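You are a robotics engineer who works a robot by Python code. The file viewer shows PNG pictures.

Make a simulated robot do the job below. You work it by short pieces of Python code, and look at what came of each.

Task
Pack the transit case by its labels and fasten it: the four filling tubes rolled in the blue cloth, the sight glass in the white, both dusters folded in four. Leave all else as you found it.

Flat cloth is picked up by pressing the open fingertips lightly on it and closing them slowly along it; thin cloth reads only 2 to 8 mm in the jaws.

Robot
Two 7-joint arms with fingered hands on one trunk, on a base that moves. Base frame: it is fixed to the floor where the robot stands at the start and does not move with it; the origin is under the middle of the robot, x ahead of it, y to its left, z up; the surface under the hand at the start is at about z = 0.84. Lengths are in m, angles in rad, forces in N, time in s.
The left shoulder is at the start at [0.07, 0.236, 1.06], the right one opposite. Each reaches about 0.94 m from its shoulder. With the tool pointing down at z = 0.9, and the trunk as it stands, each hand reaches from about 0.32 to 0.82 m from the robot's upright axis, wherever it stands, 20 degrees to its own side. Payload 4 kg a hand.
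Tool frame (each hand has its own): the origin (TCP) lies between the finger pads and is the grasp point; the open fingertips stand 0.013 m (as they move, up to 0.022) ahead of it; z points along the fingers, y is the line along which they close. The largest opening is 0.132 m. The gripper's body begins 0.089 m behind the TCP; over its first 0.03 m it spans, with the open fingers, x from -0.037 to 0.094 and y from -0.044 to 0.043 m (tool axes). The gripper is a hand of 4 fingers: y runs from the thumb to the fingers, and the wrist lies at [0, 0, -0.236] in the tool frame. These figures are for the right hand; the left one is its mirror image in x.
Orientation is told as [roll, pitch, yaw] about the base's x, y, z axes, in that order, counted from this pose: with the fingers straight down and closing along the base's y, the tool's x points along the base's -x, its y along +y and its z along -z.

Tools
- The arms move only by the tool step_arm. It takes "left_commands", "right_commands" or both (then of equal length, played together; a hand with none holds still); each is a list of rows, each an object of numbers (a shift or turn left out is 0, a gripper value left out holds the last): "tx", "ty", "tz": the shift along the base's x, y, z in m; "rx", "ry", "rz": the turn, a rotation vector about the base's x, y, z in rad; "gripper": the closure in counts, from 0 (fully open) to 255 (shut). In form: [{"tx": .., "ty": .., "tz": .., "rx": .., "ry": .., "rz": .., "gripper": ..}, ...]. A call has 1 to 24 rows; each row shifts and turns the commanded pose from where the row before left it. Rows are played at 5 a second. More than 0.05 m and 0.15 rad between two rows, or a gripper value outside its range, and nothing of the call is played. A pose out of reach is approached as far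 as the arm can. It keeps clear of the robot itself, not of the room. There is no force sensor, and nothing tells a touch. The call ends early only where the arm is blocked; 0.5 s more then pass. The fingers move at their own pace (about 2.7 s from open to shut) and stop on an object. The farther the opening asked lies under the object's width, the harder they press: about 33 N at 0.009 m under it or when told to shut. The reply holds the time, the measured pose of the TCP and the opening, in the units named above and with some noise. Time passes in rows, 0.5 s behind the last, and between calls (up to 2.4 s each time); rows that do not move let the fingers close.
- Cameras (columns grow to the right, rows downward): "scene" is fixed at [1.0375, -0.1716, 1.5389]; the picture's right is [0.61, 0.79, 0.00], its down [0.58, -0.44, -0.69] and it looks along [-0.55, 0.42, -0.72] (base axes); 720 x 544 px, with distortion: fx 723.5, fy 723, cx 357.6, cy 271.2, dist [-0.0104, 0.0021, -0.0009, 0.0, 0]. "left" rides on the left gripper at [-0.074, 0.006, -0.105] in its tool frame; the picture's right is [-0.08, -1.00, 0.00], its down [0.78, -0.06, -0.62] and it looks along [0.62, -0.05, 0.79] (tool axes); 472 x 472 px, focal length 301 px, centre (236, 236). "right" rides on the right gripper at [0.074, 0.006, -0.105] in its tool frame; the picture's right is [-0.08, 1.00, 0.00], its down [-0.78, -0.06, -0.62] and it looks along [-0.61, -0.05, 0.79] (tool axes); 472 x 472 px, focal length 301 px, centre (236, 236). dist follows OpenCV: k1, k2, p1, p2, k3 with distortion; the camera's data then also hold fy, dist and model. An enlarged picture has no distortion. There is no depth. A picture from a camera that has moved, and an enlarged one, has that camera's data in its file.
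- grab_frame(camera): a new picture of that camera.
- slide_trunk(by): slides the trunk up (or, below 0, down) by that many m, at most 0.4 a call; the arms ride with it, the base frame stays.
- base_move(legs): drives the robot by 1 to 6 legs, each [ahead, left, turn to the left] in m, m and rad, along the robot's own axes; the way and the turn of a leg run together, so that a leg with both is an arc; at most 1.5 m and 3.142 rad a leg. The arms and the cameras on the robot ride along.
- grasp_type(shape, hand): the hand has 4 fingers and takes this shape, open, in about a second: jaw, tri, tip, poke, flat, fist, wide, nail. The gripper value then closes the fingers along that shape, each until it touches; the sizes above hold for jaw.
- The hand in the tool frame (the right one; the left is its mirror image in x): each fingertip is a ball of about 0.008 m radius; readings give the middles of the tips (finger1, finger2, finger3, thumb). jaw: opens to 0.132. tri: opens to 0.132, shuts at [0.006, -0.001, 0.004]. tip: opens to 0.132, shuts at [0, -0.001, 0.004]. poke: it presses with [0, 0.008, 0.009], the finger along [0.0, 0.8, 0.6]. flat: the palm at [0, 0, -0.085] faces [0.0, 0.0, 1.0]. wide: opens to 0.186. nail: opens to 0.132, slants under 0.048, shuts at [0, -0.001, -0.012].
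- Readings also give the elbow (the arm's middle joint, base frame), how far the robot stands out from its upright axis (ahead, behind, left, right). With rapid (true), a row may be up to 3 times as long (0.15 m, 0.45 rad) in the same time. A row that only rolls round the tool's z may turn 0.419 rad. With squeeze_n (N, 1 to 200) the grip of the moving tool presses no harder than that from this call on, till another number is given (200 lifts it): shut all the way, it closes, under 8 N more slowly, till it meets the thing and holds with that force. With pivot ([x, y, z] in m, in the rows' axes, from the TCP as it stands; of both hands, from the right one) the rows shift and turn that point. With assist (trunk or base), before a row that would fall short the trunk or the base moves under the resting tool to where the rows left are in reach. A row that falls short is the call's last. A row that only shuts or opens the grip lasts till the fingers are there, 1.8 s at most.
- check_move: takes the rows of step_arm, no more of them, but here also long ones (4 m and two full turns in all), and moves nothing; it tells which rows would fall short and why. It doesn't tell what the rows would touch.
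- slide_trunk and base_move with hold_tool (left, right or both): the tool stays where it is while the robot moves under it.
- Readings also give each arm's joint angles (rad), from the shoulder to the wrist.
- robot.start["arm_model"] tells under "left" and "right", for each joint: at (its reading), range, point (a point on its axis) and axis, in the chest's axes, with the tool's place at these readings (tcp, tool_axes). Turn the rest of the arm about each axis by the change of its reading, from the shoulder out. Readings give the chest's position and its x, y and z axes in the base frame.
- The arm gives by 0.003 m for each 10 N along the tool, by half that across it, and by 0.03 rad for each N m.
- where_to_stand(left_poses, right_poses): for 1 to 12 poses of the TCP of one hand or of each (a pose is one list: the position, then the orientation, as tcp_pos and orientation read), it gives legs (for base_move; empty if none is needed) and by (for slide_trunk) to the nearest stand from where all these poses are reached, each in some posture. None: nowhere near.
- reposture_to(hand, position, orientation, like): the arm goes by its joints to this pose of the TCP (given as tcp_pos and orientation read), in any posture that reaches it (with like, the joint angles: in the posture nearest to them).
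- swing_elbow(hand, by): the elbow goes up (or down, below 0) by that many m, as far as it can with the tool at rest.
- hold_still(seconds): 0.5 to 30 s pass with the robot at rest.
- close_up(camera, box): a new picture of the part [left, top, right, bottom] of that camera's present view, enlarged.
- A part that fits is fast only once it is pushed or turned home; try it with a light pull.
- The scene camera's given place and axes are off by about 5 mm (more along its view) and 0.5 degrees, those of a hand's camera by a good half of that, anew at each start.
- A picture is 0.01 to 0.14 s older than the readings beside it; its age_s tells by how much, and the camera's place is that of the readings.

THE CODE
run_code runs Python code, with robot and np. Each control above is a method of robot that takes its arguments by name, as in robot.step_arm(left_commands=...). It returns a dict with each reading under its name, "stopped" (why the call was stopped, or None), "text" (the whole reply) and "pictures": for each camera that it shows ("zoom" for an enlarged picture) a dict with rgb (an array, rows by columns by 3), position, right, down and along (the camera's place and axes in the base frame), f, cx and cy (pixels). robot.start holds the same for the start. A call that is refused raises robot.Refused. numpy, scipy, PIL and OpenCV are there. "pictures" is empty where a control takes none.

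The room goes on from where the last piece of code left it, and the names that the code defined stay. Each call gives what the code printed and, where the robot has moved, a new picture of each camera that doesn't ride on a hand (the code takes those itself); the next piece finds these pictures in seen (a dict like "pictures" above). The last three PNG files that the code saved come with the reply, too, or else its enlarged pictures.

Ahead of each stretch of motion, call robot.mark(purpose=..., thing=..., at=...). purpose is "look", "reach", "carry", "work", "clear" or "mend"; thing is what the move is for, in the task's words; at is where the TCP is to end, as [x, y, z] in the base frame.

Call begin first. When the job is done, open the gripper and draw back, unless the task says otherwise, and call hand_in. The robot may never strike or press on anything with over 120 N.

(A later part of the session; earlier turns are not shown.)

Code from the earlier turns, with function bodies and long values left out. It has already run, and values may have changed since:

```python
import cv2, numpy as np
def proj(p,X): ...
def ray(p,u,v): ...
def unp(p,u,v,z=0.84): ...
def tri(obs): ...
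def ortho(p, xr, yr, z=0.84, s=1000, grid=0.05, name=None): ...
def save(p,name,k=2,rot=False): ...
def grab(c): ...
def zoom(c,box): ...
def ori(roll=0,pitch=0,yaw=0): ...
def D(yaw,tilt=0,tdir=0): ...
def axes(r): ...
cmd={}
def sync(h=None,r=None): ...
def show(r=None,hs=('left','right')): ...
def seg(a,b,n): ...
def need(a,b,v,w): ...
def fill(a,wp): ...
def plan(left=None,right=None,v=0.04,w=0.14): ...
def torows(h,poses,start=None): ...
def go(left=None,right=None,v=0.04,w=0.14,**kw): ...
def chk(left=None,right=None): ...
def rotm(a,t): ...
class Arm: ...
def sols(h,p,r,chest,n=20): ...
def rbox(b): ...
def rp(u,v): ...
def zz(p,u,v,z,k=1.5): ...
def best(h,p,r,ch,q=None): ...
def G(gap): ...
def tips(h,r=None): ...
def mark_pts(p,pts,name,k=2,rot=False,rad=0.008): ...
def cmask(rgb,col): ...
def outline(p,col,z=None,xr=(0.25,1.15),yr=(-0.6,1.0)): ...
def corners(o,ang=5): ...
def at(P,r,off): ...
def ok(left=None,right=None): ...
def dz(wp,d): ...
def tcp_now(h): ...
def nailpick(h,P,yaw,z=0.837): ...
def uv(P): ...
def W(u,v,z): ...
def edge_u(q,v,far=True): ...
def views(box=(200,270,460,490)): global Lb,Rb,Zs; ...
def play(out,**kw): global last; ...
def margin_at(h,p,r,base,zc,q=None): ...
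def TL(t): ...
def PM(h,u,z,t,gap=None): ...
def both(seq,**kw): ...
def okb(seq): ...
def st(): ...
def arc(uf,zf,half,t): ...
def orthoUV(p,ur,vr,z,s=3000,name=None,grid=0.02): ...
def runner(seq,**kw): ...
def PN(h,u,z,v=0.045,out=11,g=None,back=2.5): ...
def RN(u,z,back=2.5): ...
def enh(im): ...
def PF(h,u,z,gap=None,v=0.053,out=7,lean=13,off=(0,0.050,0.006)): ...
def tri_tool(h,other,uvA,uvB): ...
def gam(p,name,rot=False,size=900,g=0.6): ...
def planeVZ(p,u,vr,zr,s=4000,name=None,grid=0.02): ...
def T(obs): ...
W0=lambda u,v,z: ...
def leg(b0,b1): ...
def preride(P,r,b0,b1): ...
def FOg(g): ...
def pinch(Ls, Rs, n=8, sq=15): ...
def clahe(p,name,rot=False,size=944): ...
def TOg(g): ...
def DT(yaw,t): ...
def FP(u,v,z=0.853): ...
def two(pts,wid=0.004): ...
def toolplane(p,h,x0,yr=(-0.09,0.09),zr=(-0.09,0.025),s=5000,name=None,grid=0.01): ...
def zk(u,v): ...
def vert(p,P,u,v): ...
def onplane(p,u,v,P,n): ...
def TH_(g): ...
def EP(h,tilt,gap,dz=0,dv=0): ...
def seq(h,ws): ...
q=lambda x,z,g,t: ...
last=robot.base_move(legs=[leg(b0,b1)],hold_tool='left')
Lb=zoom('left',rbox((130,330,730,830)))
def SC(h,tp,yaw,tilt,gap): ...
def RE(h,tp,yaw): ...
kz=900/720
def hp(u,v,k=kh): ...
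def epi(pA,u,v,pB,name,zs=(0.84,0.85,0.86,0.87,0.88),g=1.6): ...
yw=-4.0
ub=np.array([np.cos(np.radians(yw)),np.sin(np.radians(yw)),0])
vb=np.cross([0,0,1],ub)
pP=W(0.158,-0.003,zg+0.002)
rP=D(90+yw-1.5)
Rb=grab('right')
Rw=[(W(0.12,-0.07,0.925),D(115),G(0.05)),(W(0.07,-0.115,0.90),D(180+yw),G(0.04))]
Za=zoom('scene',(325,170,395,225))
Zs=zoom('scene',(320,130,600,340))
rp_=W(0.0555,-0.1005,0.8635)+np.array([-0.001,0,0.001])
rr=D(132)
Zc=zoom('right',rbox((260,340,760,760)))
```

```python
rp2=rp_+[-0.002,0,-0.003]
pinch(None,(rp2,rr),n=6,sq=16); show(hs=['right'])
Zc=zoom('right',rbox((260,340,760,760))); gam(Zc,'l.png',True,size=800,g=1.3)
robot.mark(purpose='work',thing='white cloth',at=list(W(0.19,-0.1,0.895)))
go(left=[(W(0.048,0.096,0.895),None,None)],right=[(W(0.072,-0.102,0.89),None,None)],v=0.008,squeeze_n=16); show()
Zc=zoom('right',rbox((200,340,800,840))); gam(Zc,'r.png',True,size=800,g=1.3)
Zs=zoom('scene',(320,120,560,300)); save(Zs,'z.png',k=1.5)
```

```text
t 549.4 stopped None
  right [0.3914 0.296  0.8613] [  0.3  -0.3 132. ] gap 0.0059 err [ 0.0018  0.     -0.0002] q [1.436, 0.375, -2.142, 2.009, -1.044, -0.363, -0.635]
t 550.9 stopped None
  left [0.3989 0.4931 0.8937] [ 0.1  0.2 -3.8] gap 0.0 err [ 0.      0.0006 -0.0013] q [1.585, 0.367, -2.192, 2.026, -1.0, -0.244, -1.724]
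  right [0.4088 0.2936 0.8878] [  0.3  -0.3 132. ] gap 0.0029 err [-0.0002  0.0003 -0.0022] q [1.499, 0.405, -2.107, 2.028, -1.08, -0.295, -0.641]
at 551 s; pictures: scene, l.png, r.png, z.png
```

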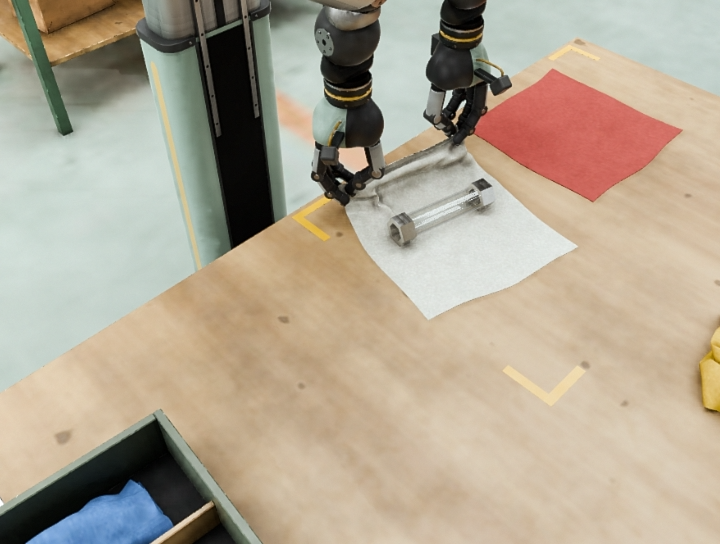

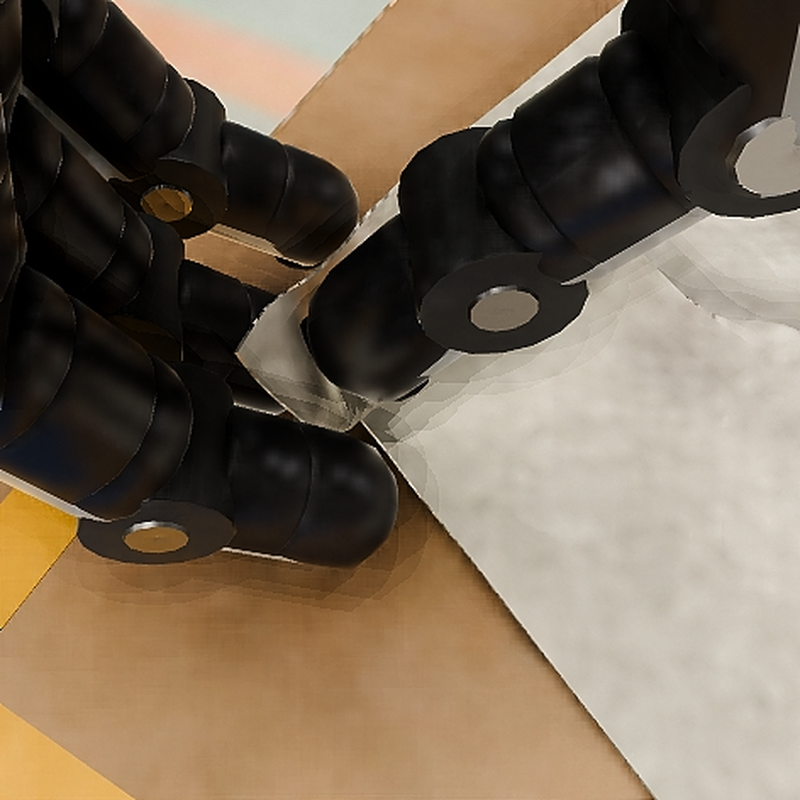

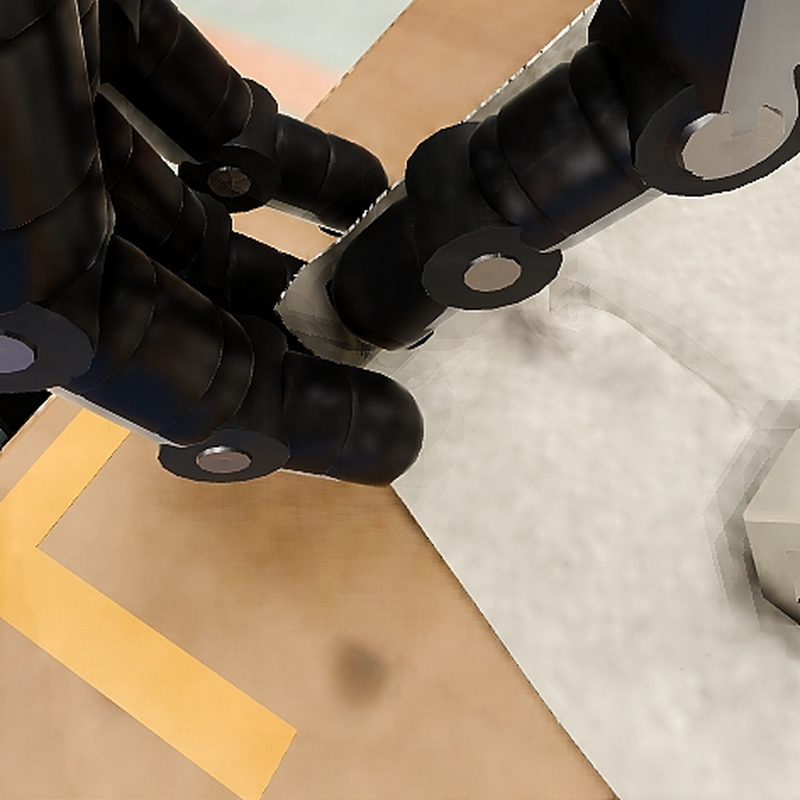

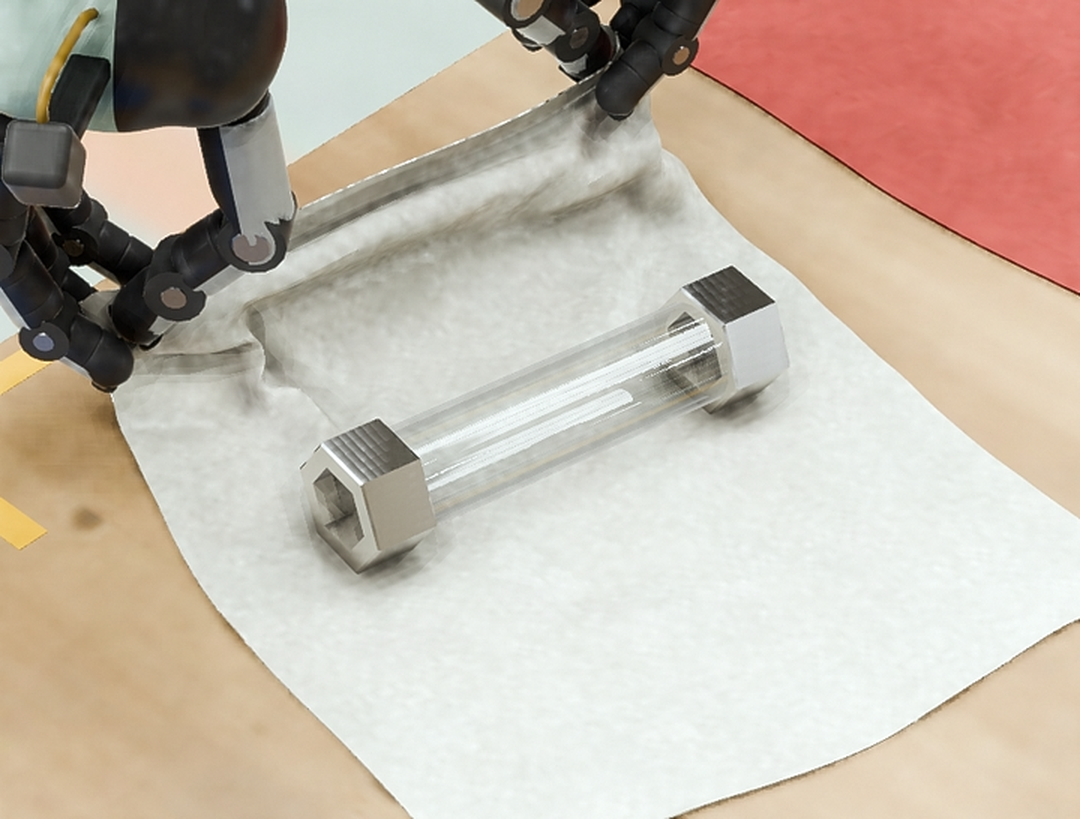

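```python
pr=[(0.10,0.916,140),(0.14,0.928,152),(0.175,0.918,164),(0.198,0.896,176),(0.204,0.876,176)]
pl=[(0.085,0.925),(0.13,0.94),(0.175,0.928),(0.203,0.90),(0.209,0.873)]
go(left=[(W(u,0.099,z),None,None) for u,z in pl],right=[(W(u,-0.104,z),D(y_),None) for u,z,y_ in pr],v=0.010,squeeze_n=16); show()
views((350,140,590,320))
```

```text
t 555.8 stopped None
  left [0.5599 0.4842 0.875 ] [-0.2  0.3 -3.8] gap 0.0 err [ 0.0002 -0.0001  0.002 ] q [1.555, 0.192, -2.194, 1.415, -0.948, 0.077, -2.053]
  right [0.5422 0.2838 0.8747] [  0.1  -0.1 175.8] gap 0.0028 err [ 0.0017  0.0017 -0.0013] q [1.543, 0.372, -2.15, 1.618, -0.983, -0.054, -1.731]
at 556 s; pictures: scene, r.png, l.png, z.png
```

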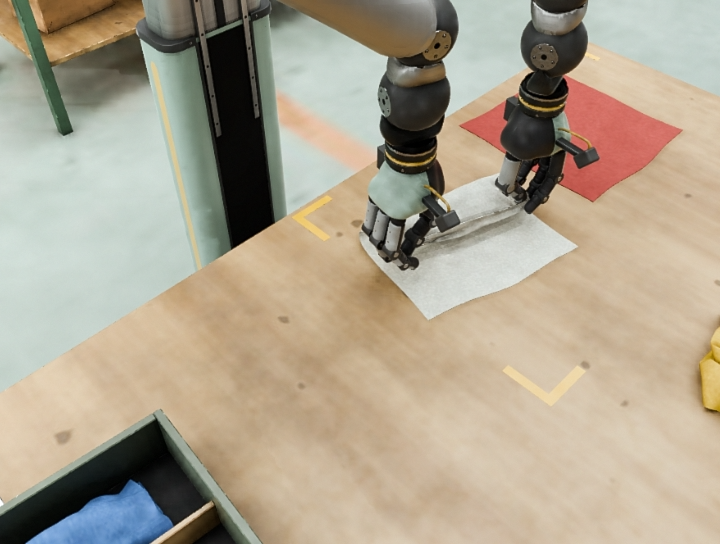

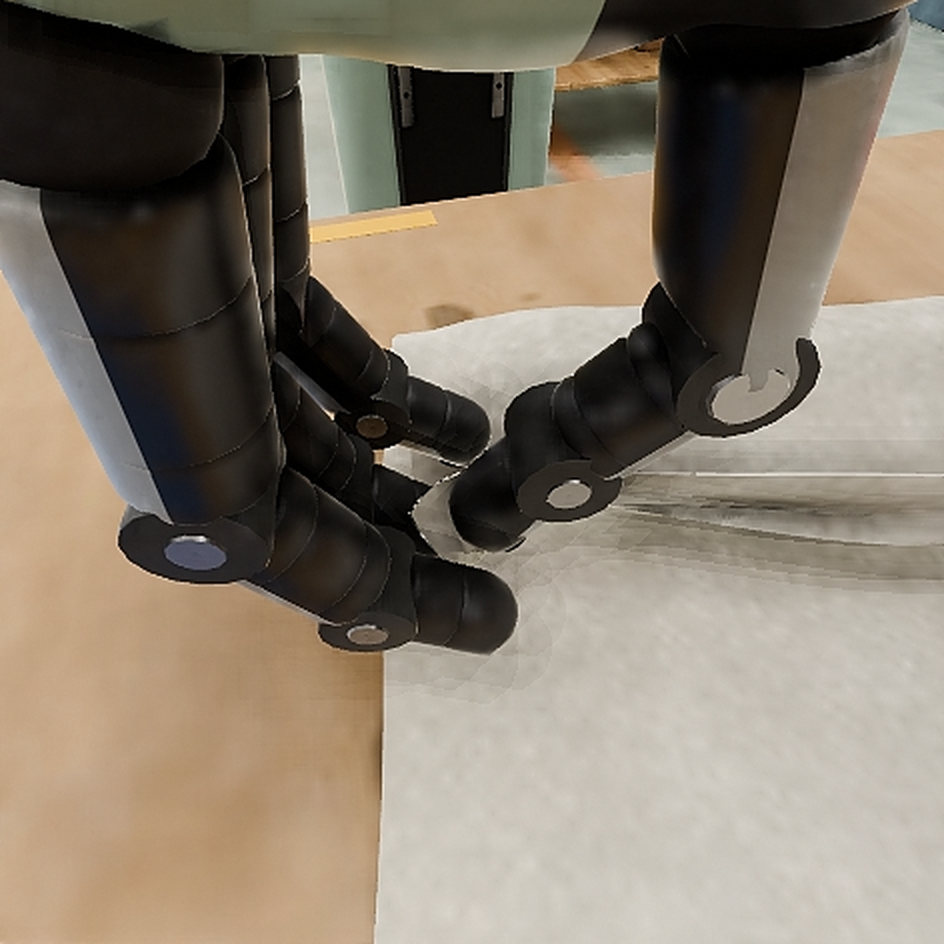

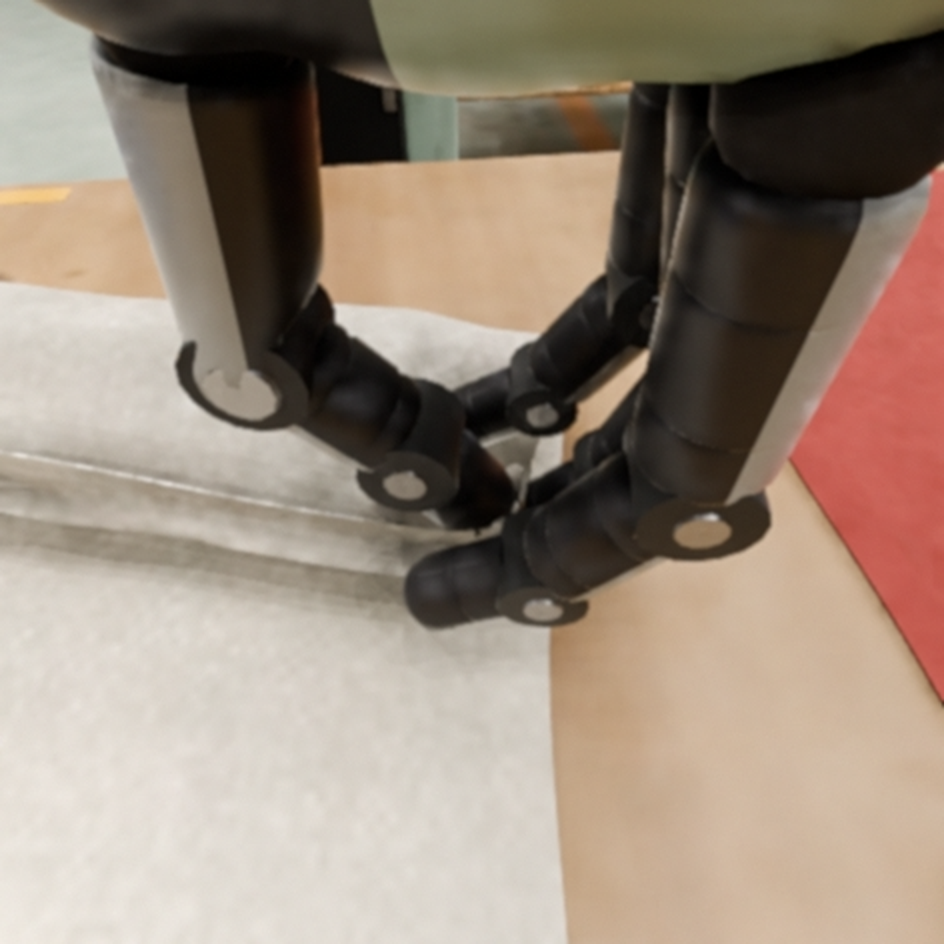

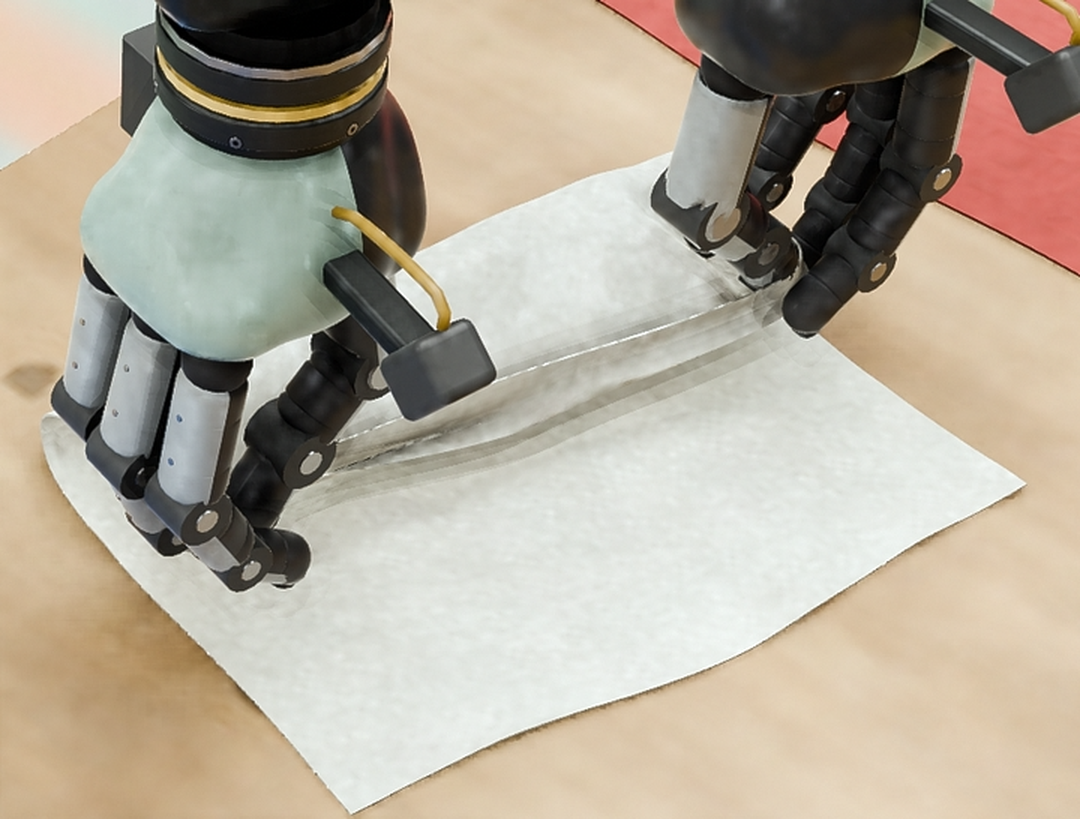

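```python
rl=cmd['left'][1]; rr=cmd['right'][1]
go(left=[(W(0.210,0.099,0.862),None,None)],right=[(W(0.205,-0.105,0.865),None,None)],v=0.006,squeeze_n=16); show()
robot.mark(purpose='clear',thing='white cloth',at=list(W(0.28,0.1,0.9)))
o={'left':seq('left',[((W(0.210,0.102,0.862),rl,G(0.02)),3),((W(0.210,0.104,0.862),rl,G(0.03)),4),((W(0.214,0.106,0.885),rl,G(0.036)),3),((W(0.27,0.10,0.905),rl,G(0.058)),4)]),
   'right':seq('right',[((W(0.205,-0.108,0.865),rr,G(0.02)),3),((W(0.205,-0.110,0.865),rr,G(0.03)),4),((W(0.209,-0.112,0.888),rr,G(0.036)),3),((W(0.262,-0.103,0.905),rr,G(0.058)),4)])}
play(o,squeeze_n=15); show()
views((340,140,600,335))
```

```text
t 556.7 stopped None
  left [0.5593 0.4848 0.8628] [-0.1  0.3 -3.8] gap 0.0 err [-0.0014  0.0006  0.0008] q [1.531, 0.18, -2.204, 1.386, -0.932, 0.07, -2.065]
  right [0.5414 0.2827 0.8626] [  0.1  -0.1 175.8] gap 0.0028 err [-0.0001  0.0016 -0.0024] q [1.518, 0.363, -2.159, 1.592, -0.963, -0.063, -1.745]
t 561.5 stopped None
  left [0.6223 0.4824 0.9041] [ 0.   0.1 -3.8] gap 0.0572 err [ 0.0017  0.0014 -0.0009] q [1.581, 0.094, -2.201, 1.159, -0.986, 0.246, -2.169]
  right [0.6002 0.2789 0.9041] [  0.1  -0.1 175.8] gap 0.0567 err [ 0.0017 -0.0002 -0.0009] q [1.588, 0.342, -2.135, 1.45, -1.016, 0.079, -1.845]
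at 562 s; pictures: scene, r.png, l.png, z.png
```

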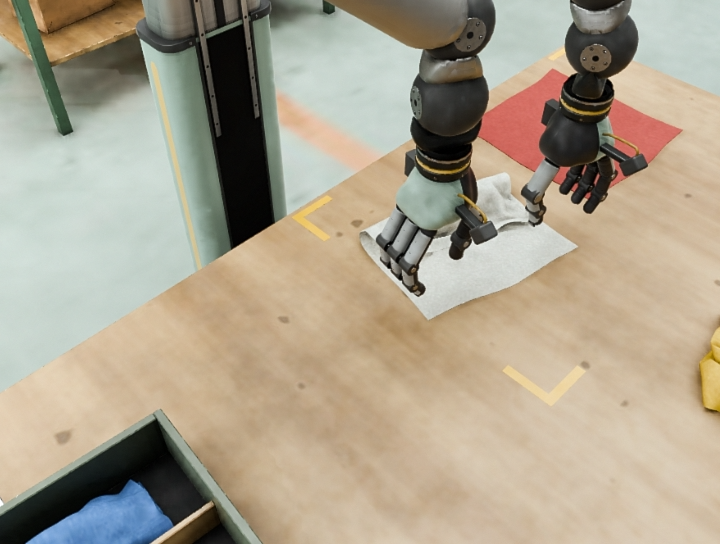

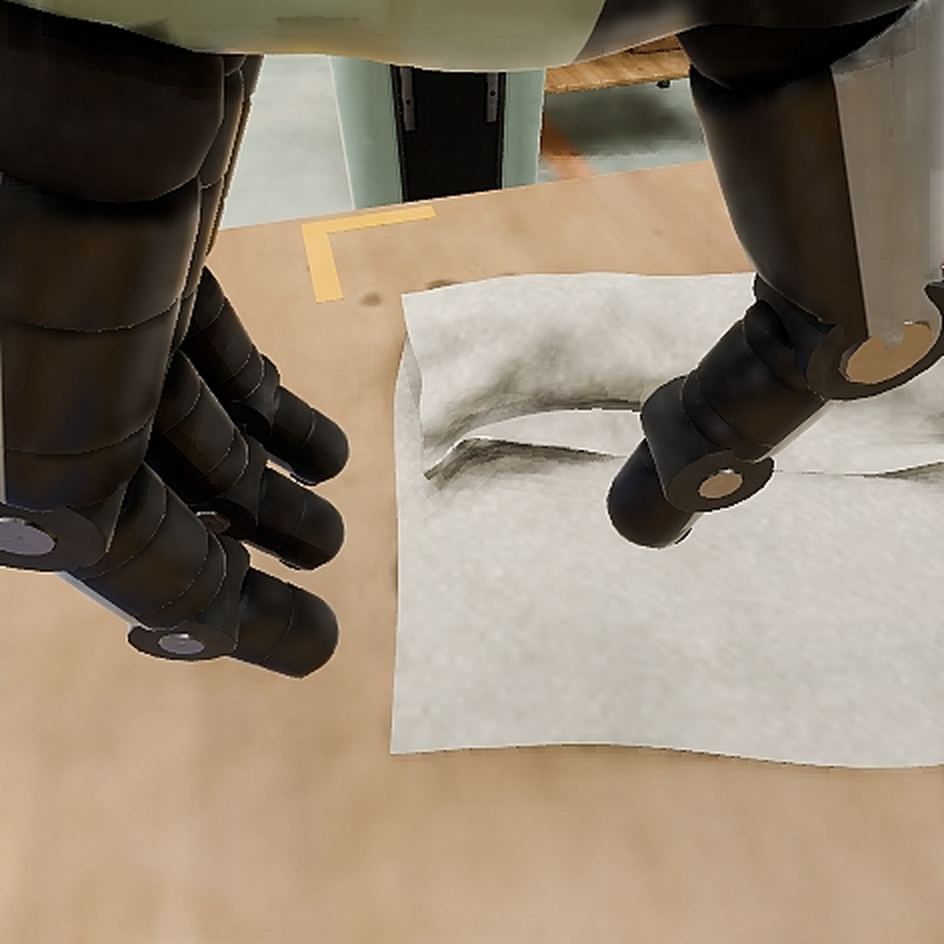

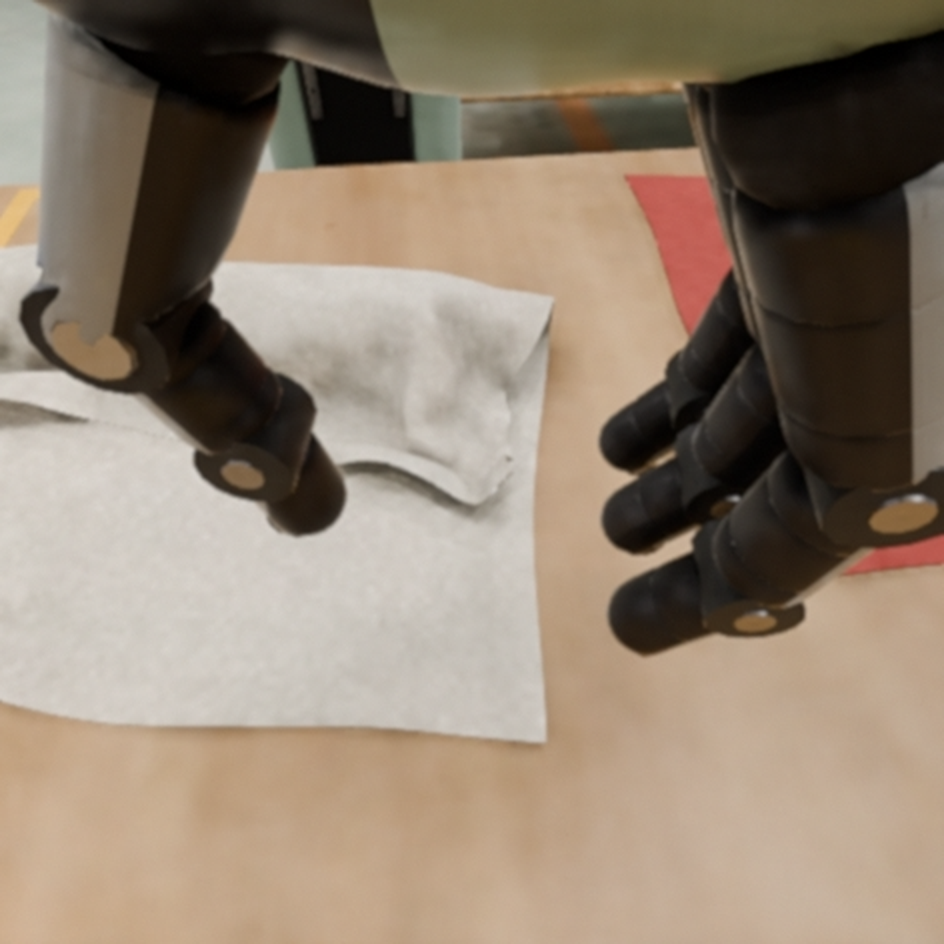

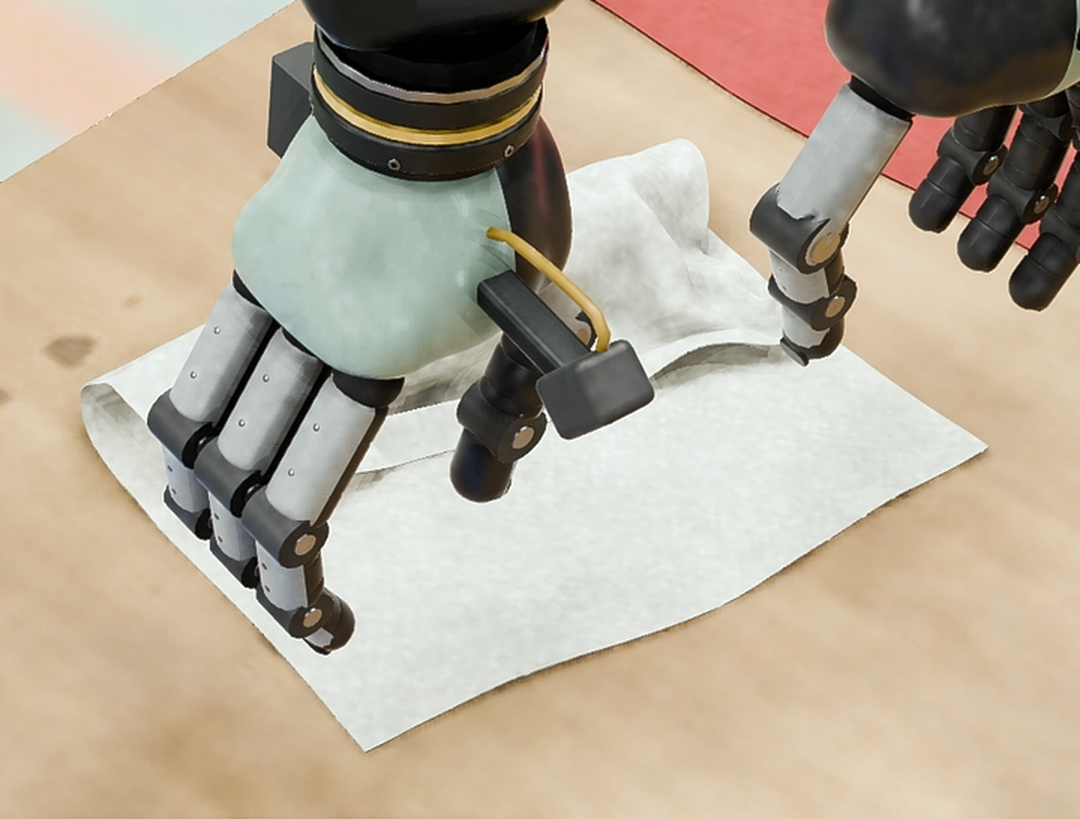

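```python
print([uv(unp(Rb,*rp(*p_),0.839)).round(4) for p_ in [(391,752),(397,640),(480,748),(560,744),(620,745)]])
print([uv(unp(Lb,*rp(*p_),0.839)).round(4) for p_ in [(545,742),(538,630),(460,737),(380,729),(320,726)]])
print([uv(zz(Zs,*p_,0.839)).round(4) for p_ in [(366,750),(988,449)]])
print(np.array(last['left_tcp_pos'])-cmd['left'][0],np.array(last['right_tcp_pos'])-cmd['right'][0])
```

```text
[array([ 0.2982, -0.1273]), array([ 0.2679, -0.1257]), array([ 0.2991, -0.1041]), array([ 0.2997, -0.0831]), array([ 0.3012, -0.0675])]
[array([0.302, 0.124]), array([0.2711, 0.1218]), array([0.3026, 0.1017]), array([0.3023, 0.0803]), array([0.3028, 0.0642])]
[array([ 0.2941, -0.1275]), array([0.3042, 0.1239])]
[ 0.0017  0.0014 -0.0009] [ 0.0017 -0.0002 -0.0009]
at 562 s; pictures: none, as the robot has not moved
```

```python
el=np.array([0.001,0.001,0]); er=np.array([0.001,0.0005,0])
tl=W(0.292,0.060,0.8452)-el; tr=W(0.290,-0.063,0.8455)-er
robot.mark(purpose='reach',thing='white cloth',at=list(tl))
def DN(h,tp,yaw,gap,n=3): return seq(h,[(SC(h,tp+[0,0,0.014],yaw,1.2,gap),n),(SC(h,tp,yaw,1.2,gap),2)])
play({'left':DN('left',tl,yw,0.058),'right':DN('right',tr,180+yw,0.058)},squeeze_n=15)
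show()
for h in('left','right'): print(uv(tips(h)).round(4).tolist(),tips(h)[:,2].round(4))
gam(zoom('left',rbox((200,380,740,740))),'l.png',True,size=800,g=1.1)
gam(zoom('right',rbox((200,380,740,740))),'r.png',True,size=800,g=1.1)
```

```text
t 563.0 stopped None
  left [0.6427 0.4768 0.8526] [ 0.5 -0.2 -3.8] gap 0.0572 err [ 0.0013 -0.0001  0.0029] q [1.438, -0.021, -2.225, 0.864, -0.97, 0.284, -2.285]
  right [0.6259 0.2782 0.8542] [  0.7   0.1 176. ] gap 0.0563 err [ 0.0004 -0.      0.0042] q [1.485, 0.241, -2.182, 1.201, -0.958, 0.127, -1.944]
[[0.3149, 0.1345], [0.2917, 0.1324], [0.2689, 0.1338], [0.2931, 0.0591]] [0.8479 0.848  0.8474 0.8479]
[[0.3125, -0.1373], [0.2896, -0.1377], [0.2667, -0.1379], [0.2893, -0.0644]] [0.8497 0.8496 0.8495 0.8501]
at 563 s; pictures: scene, l.png, r.png
```

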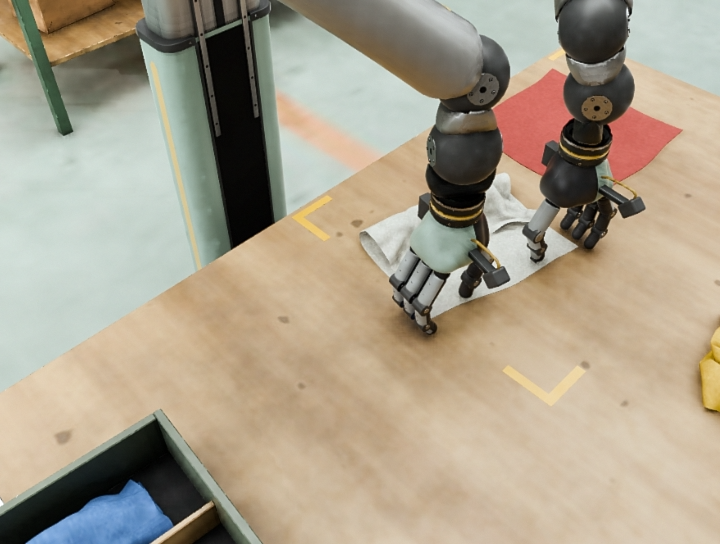

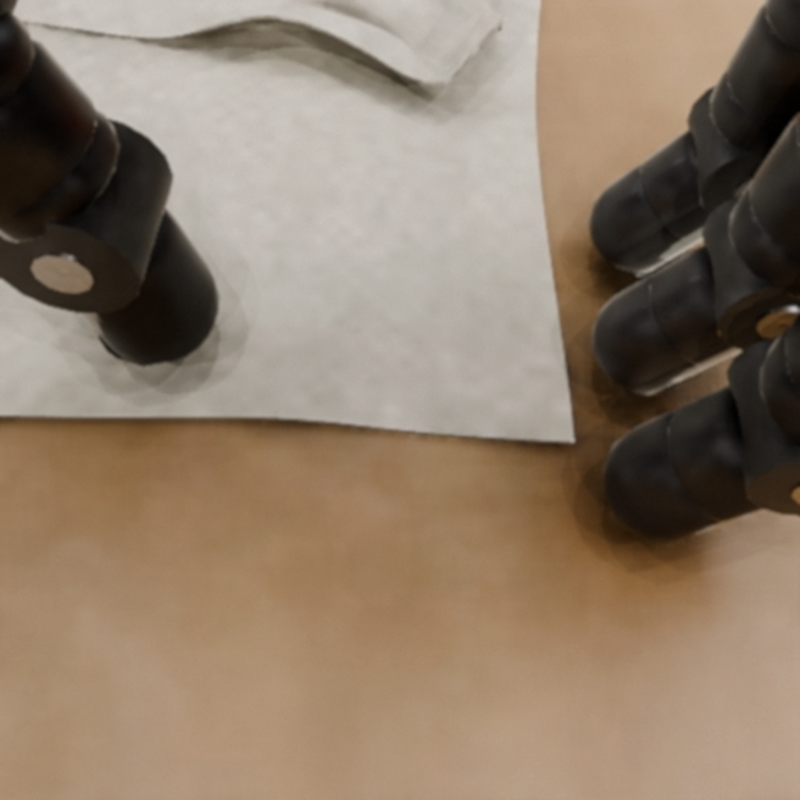

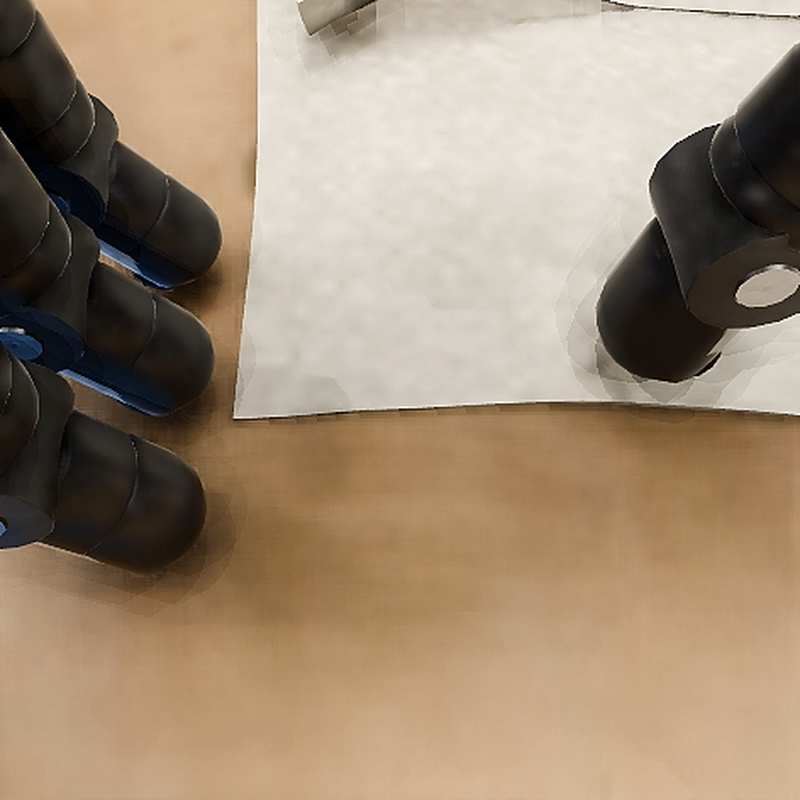

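```python
tl=tl-[0,0,0.0008]
play({'left':seq('left',[(SC('left',tl,yw,2.5,0.027),7)]),'right':seq('right',[(SC('right',tr,180+yw,2.5,0.027),7)])},squeeze_n=15)
show()
for h in('left','right'): print(uv(tips(h)).round(4).tolist(),tips(h)[:,2].round(4))
gam(zoom('left',rbox((260,380,700,740))),'l.png',True,size=800,g=1.1)
gam(zoom('right',rbox((260,380,700,740))),'r.png',True,size=800,g=1.1)
```

```text
t 564.9 stopped None
  left [0.6423 0.4576 0.8522] [ 1.6 -0.1 -4.3] gap 0.0224 err [ 0.002  -0.0038  0.0031] q [1.428, -0.084, -2.239, 0.813, -0.99, 0.295, -2.274]
  right [0.6293 0.2957 0.8528] [  1.9  -0.1 176.1] gap 0.0229 err [0.0027 0.0019 0.0026] q [1.475, 0.176, -2.183, 1.138, -0.983, 0.147, -1.937]
[[0.3165, 0.0928], [0.2933, 0.0929], [0.2704, 0.0946], [0.2936, 0.0625]] [0.8485 0.8481 0.8487 0.8507]
[[0.3149, -0.1009], [0.2915, -0.1012], [0.2676, -0.1009], [0.2916, -0.0701]] [0.8495 0.849  0.8505 0.8529]
at 565 s; pictures: scene, l.png, r.png
```

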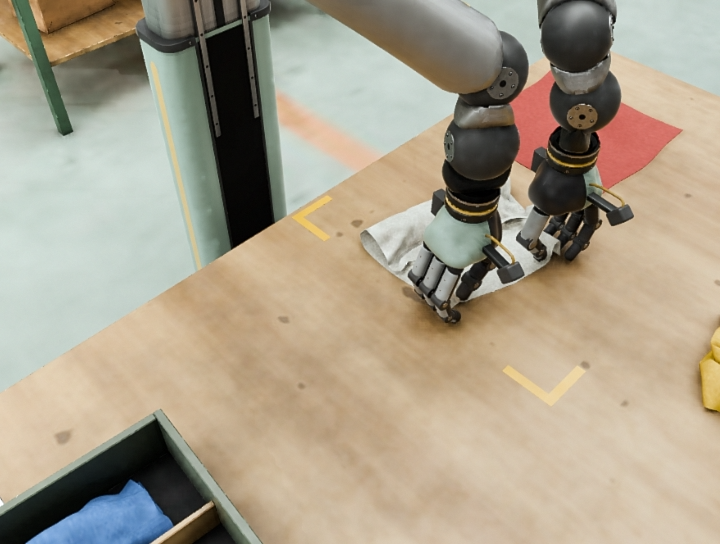

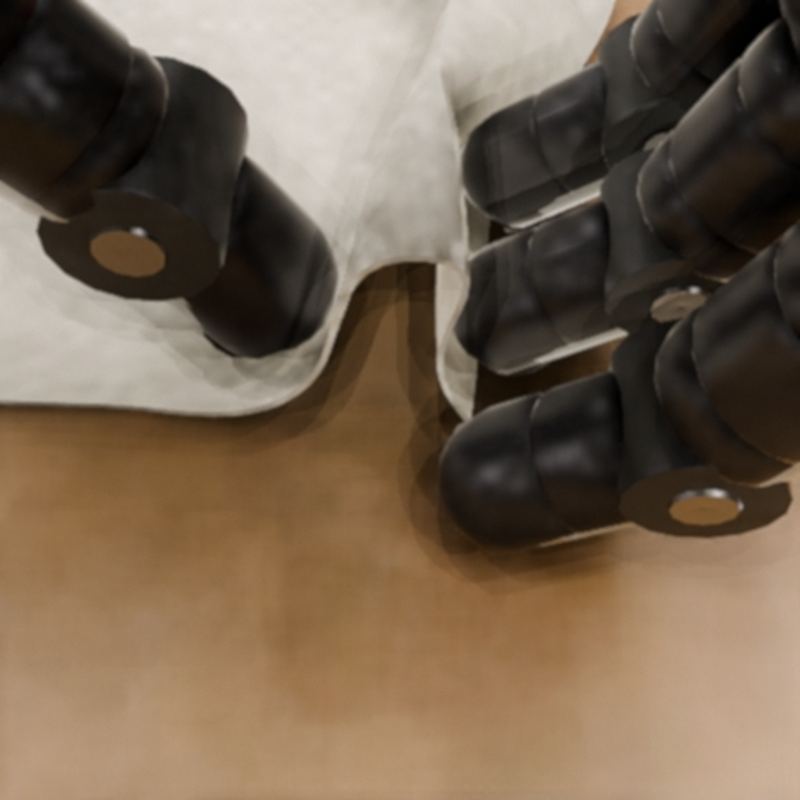

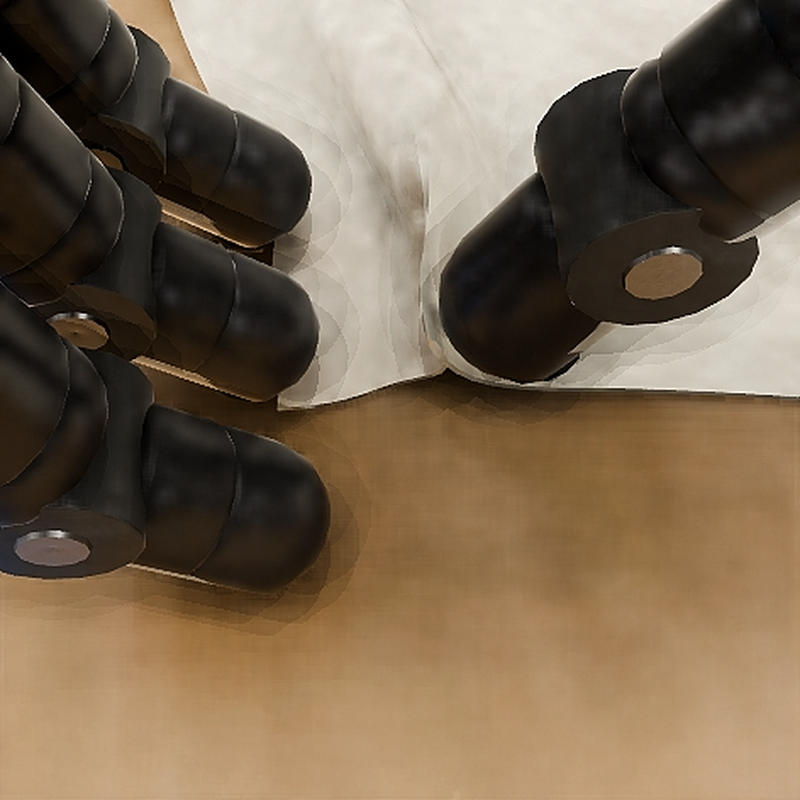

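```python
Rb=grab('right'); save(Rb,'r.png',rot=True)
gam(zoom('right',rbox((400,430,640,620))),'l.png',True,size=900,g=1.3)
Zs=zoom('scene',(420,220,580,340)); save(Zs,'z.png',k=1.4)
```

```text
at 565 s; pictures: r.png, l.png, z.png
```

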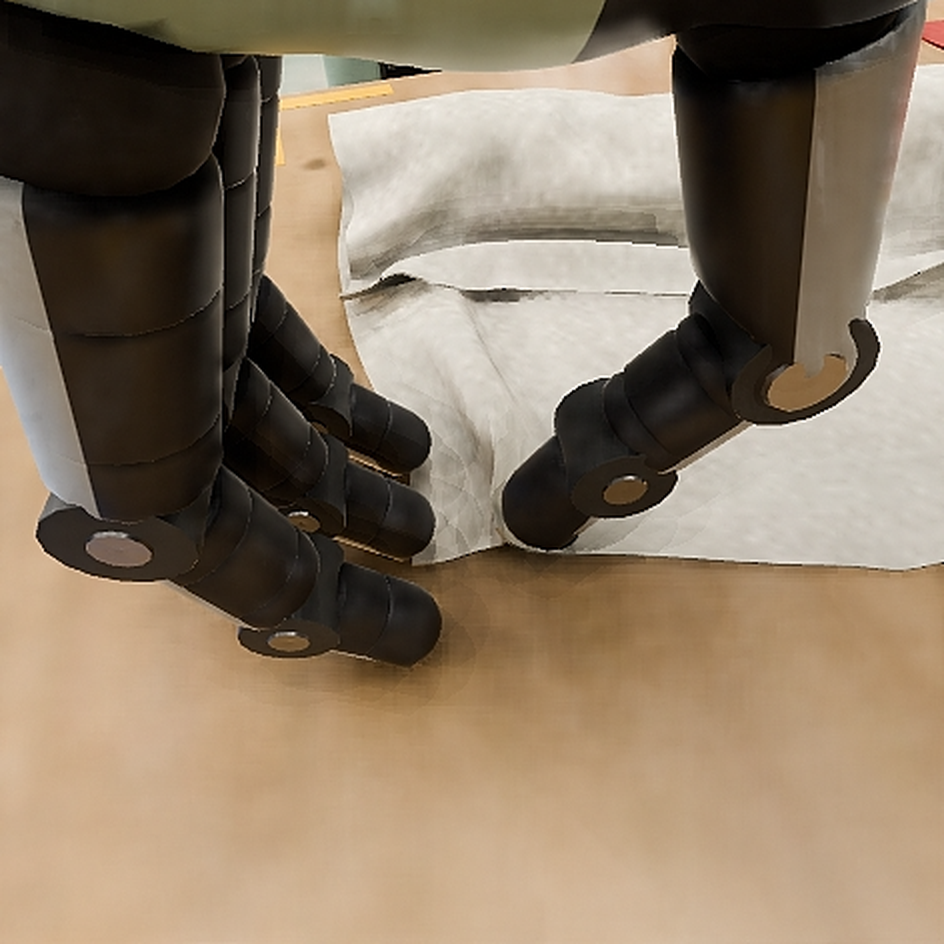

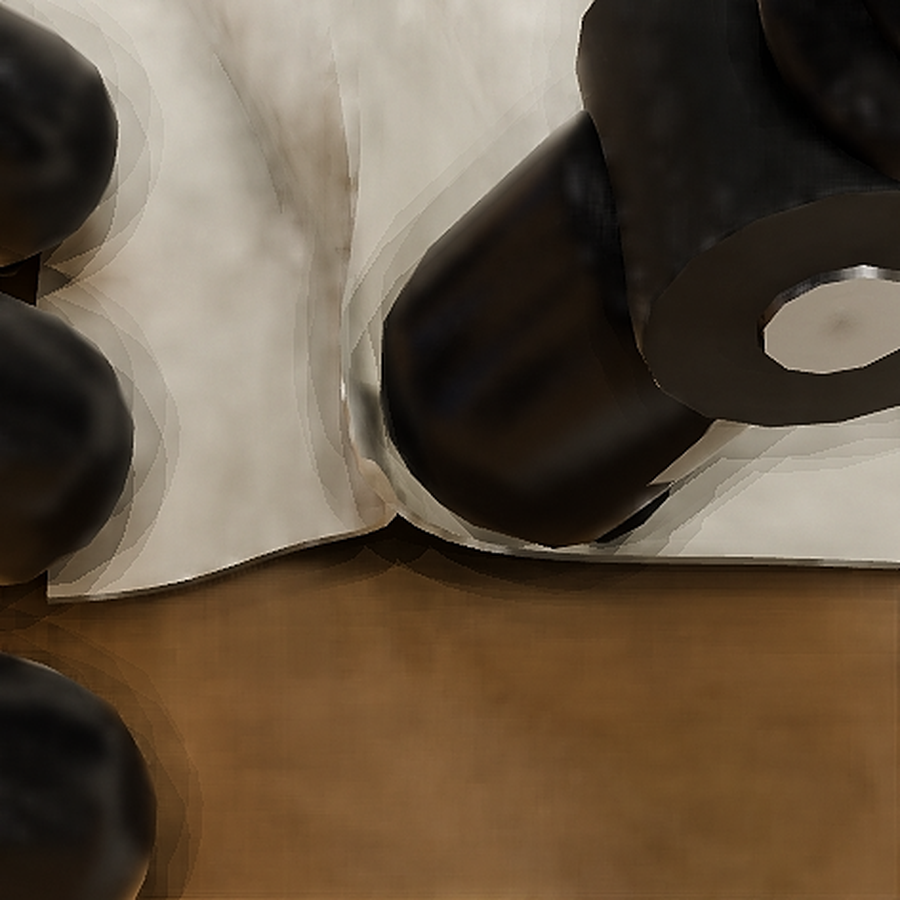

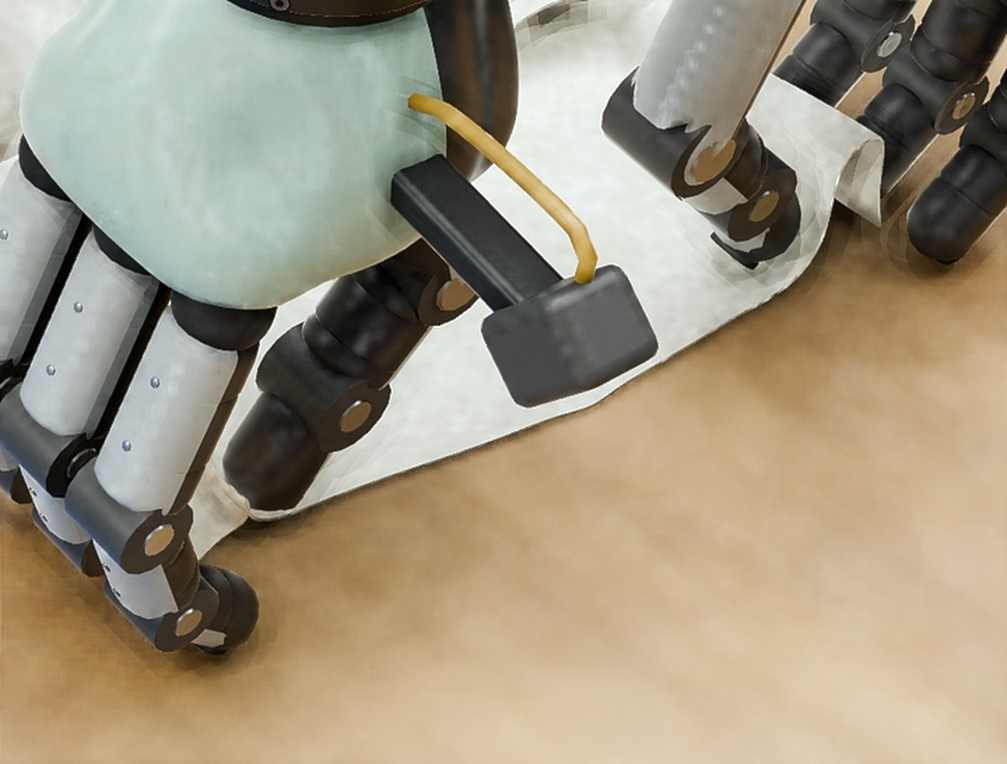

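```python
sl=SC('left',tl+0.006*vb-0.002*ub,yw,3,0.008)
robot.mark(purpose='mend',thing='white cloth',at=list(tr))
c=cmd['right']
o={'left':seq('left',[((sl[0],sl[1],255),4),((sl[0],sl[1],255),2)]),
   'right':seq('right',[((c[0]+[0,0,0.016],c[1],G(0.027)),2),(SC('right',tr+[0,0,0.018]+0.006*vb,180+yw,1.2,0.058),4)])}
play(o,squeeze_n=15); show()
gam(zoom('left',rbox((260,380,700,740))),'l.png',True,size=800,g=1.1)
Rb=zoom('right',rbox((200,330,800,830))); gam(Rb,'r.png',True,size=900,g=1.3)
orthoUV(Rb,(0.24,0.32),(-0.16,-0.03),0.839,s=6000,name='z.png',grid=0.01)
```

```text
t 567.0 stopped None
  left [0.6396 0.4607 0.8529] [ 3.  -0.3 -4.1] gap 0.0074 err [0.0015 0.0027 0.0041] q [1.433, -0.087, -2.243, 0.833, -1.004, 0.269, -2.257]
  right [0.6286 0.2859 0.8666] [  1.1  -0.1 176. ] gap 0.0479 err [ 0.0027  0.0017 -0.0014] q [1.508, 0.23, -2.169, 1.213, -0.988, 0.134, -1.93]
at 567 s; pictures: scene, l.png, r.png, z.png
```

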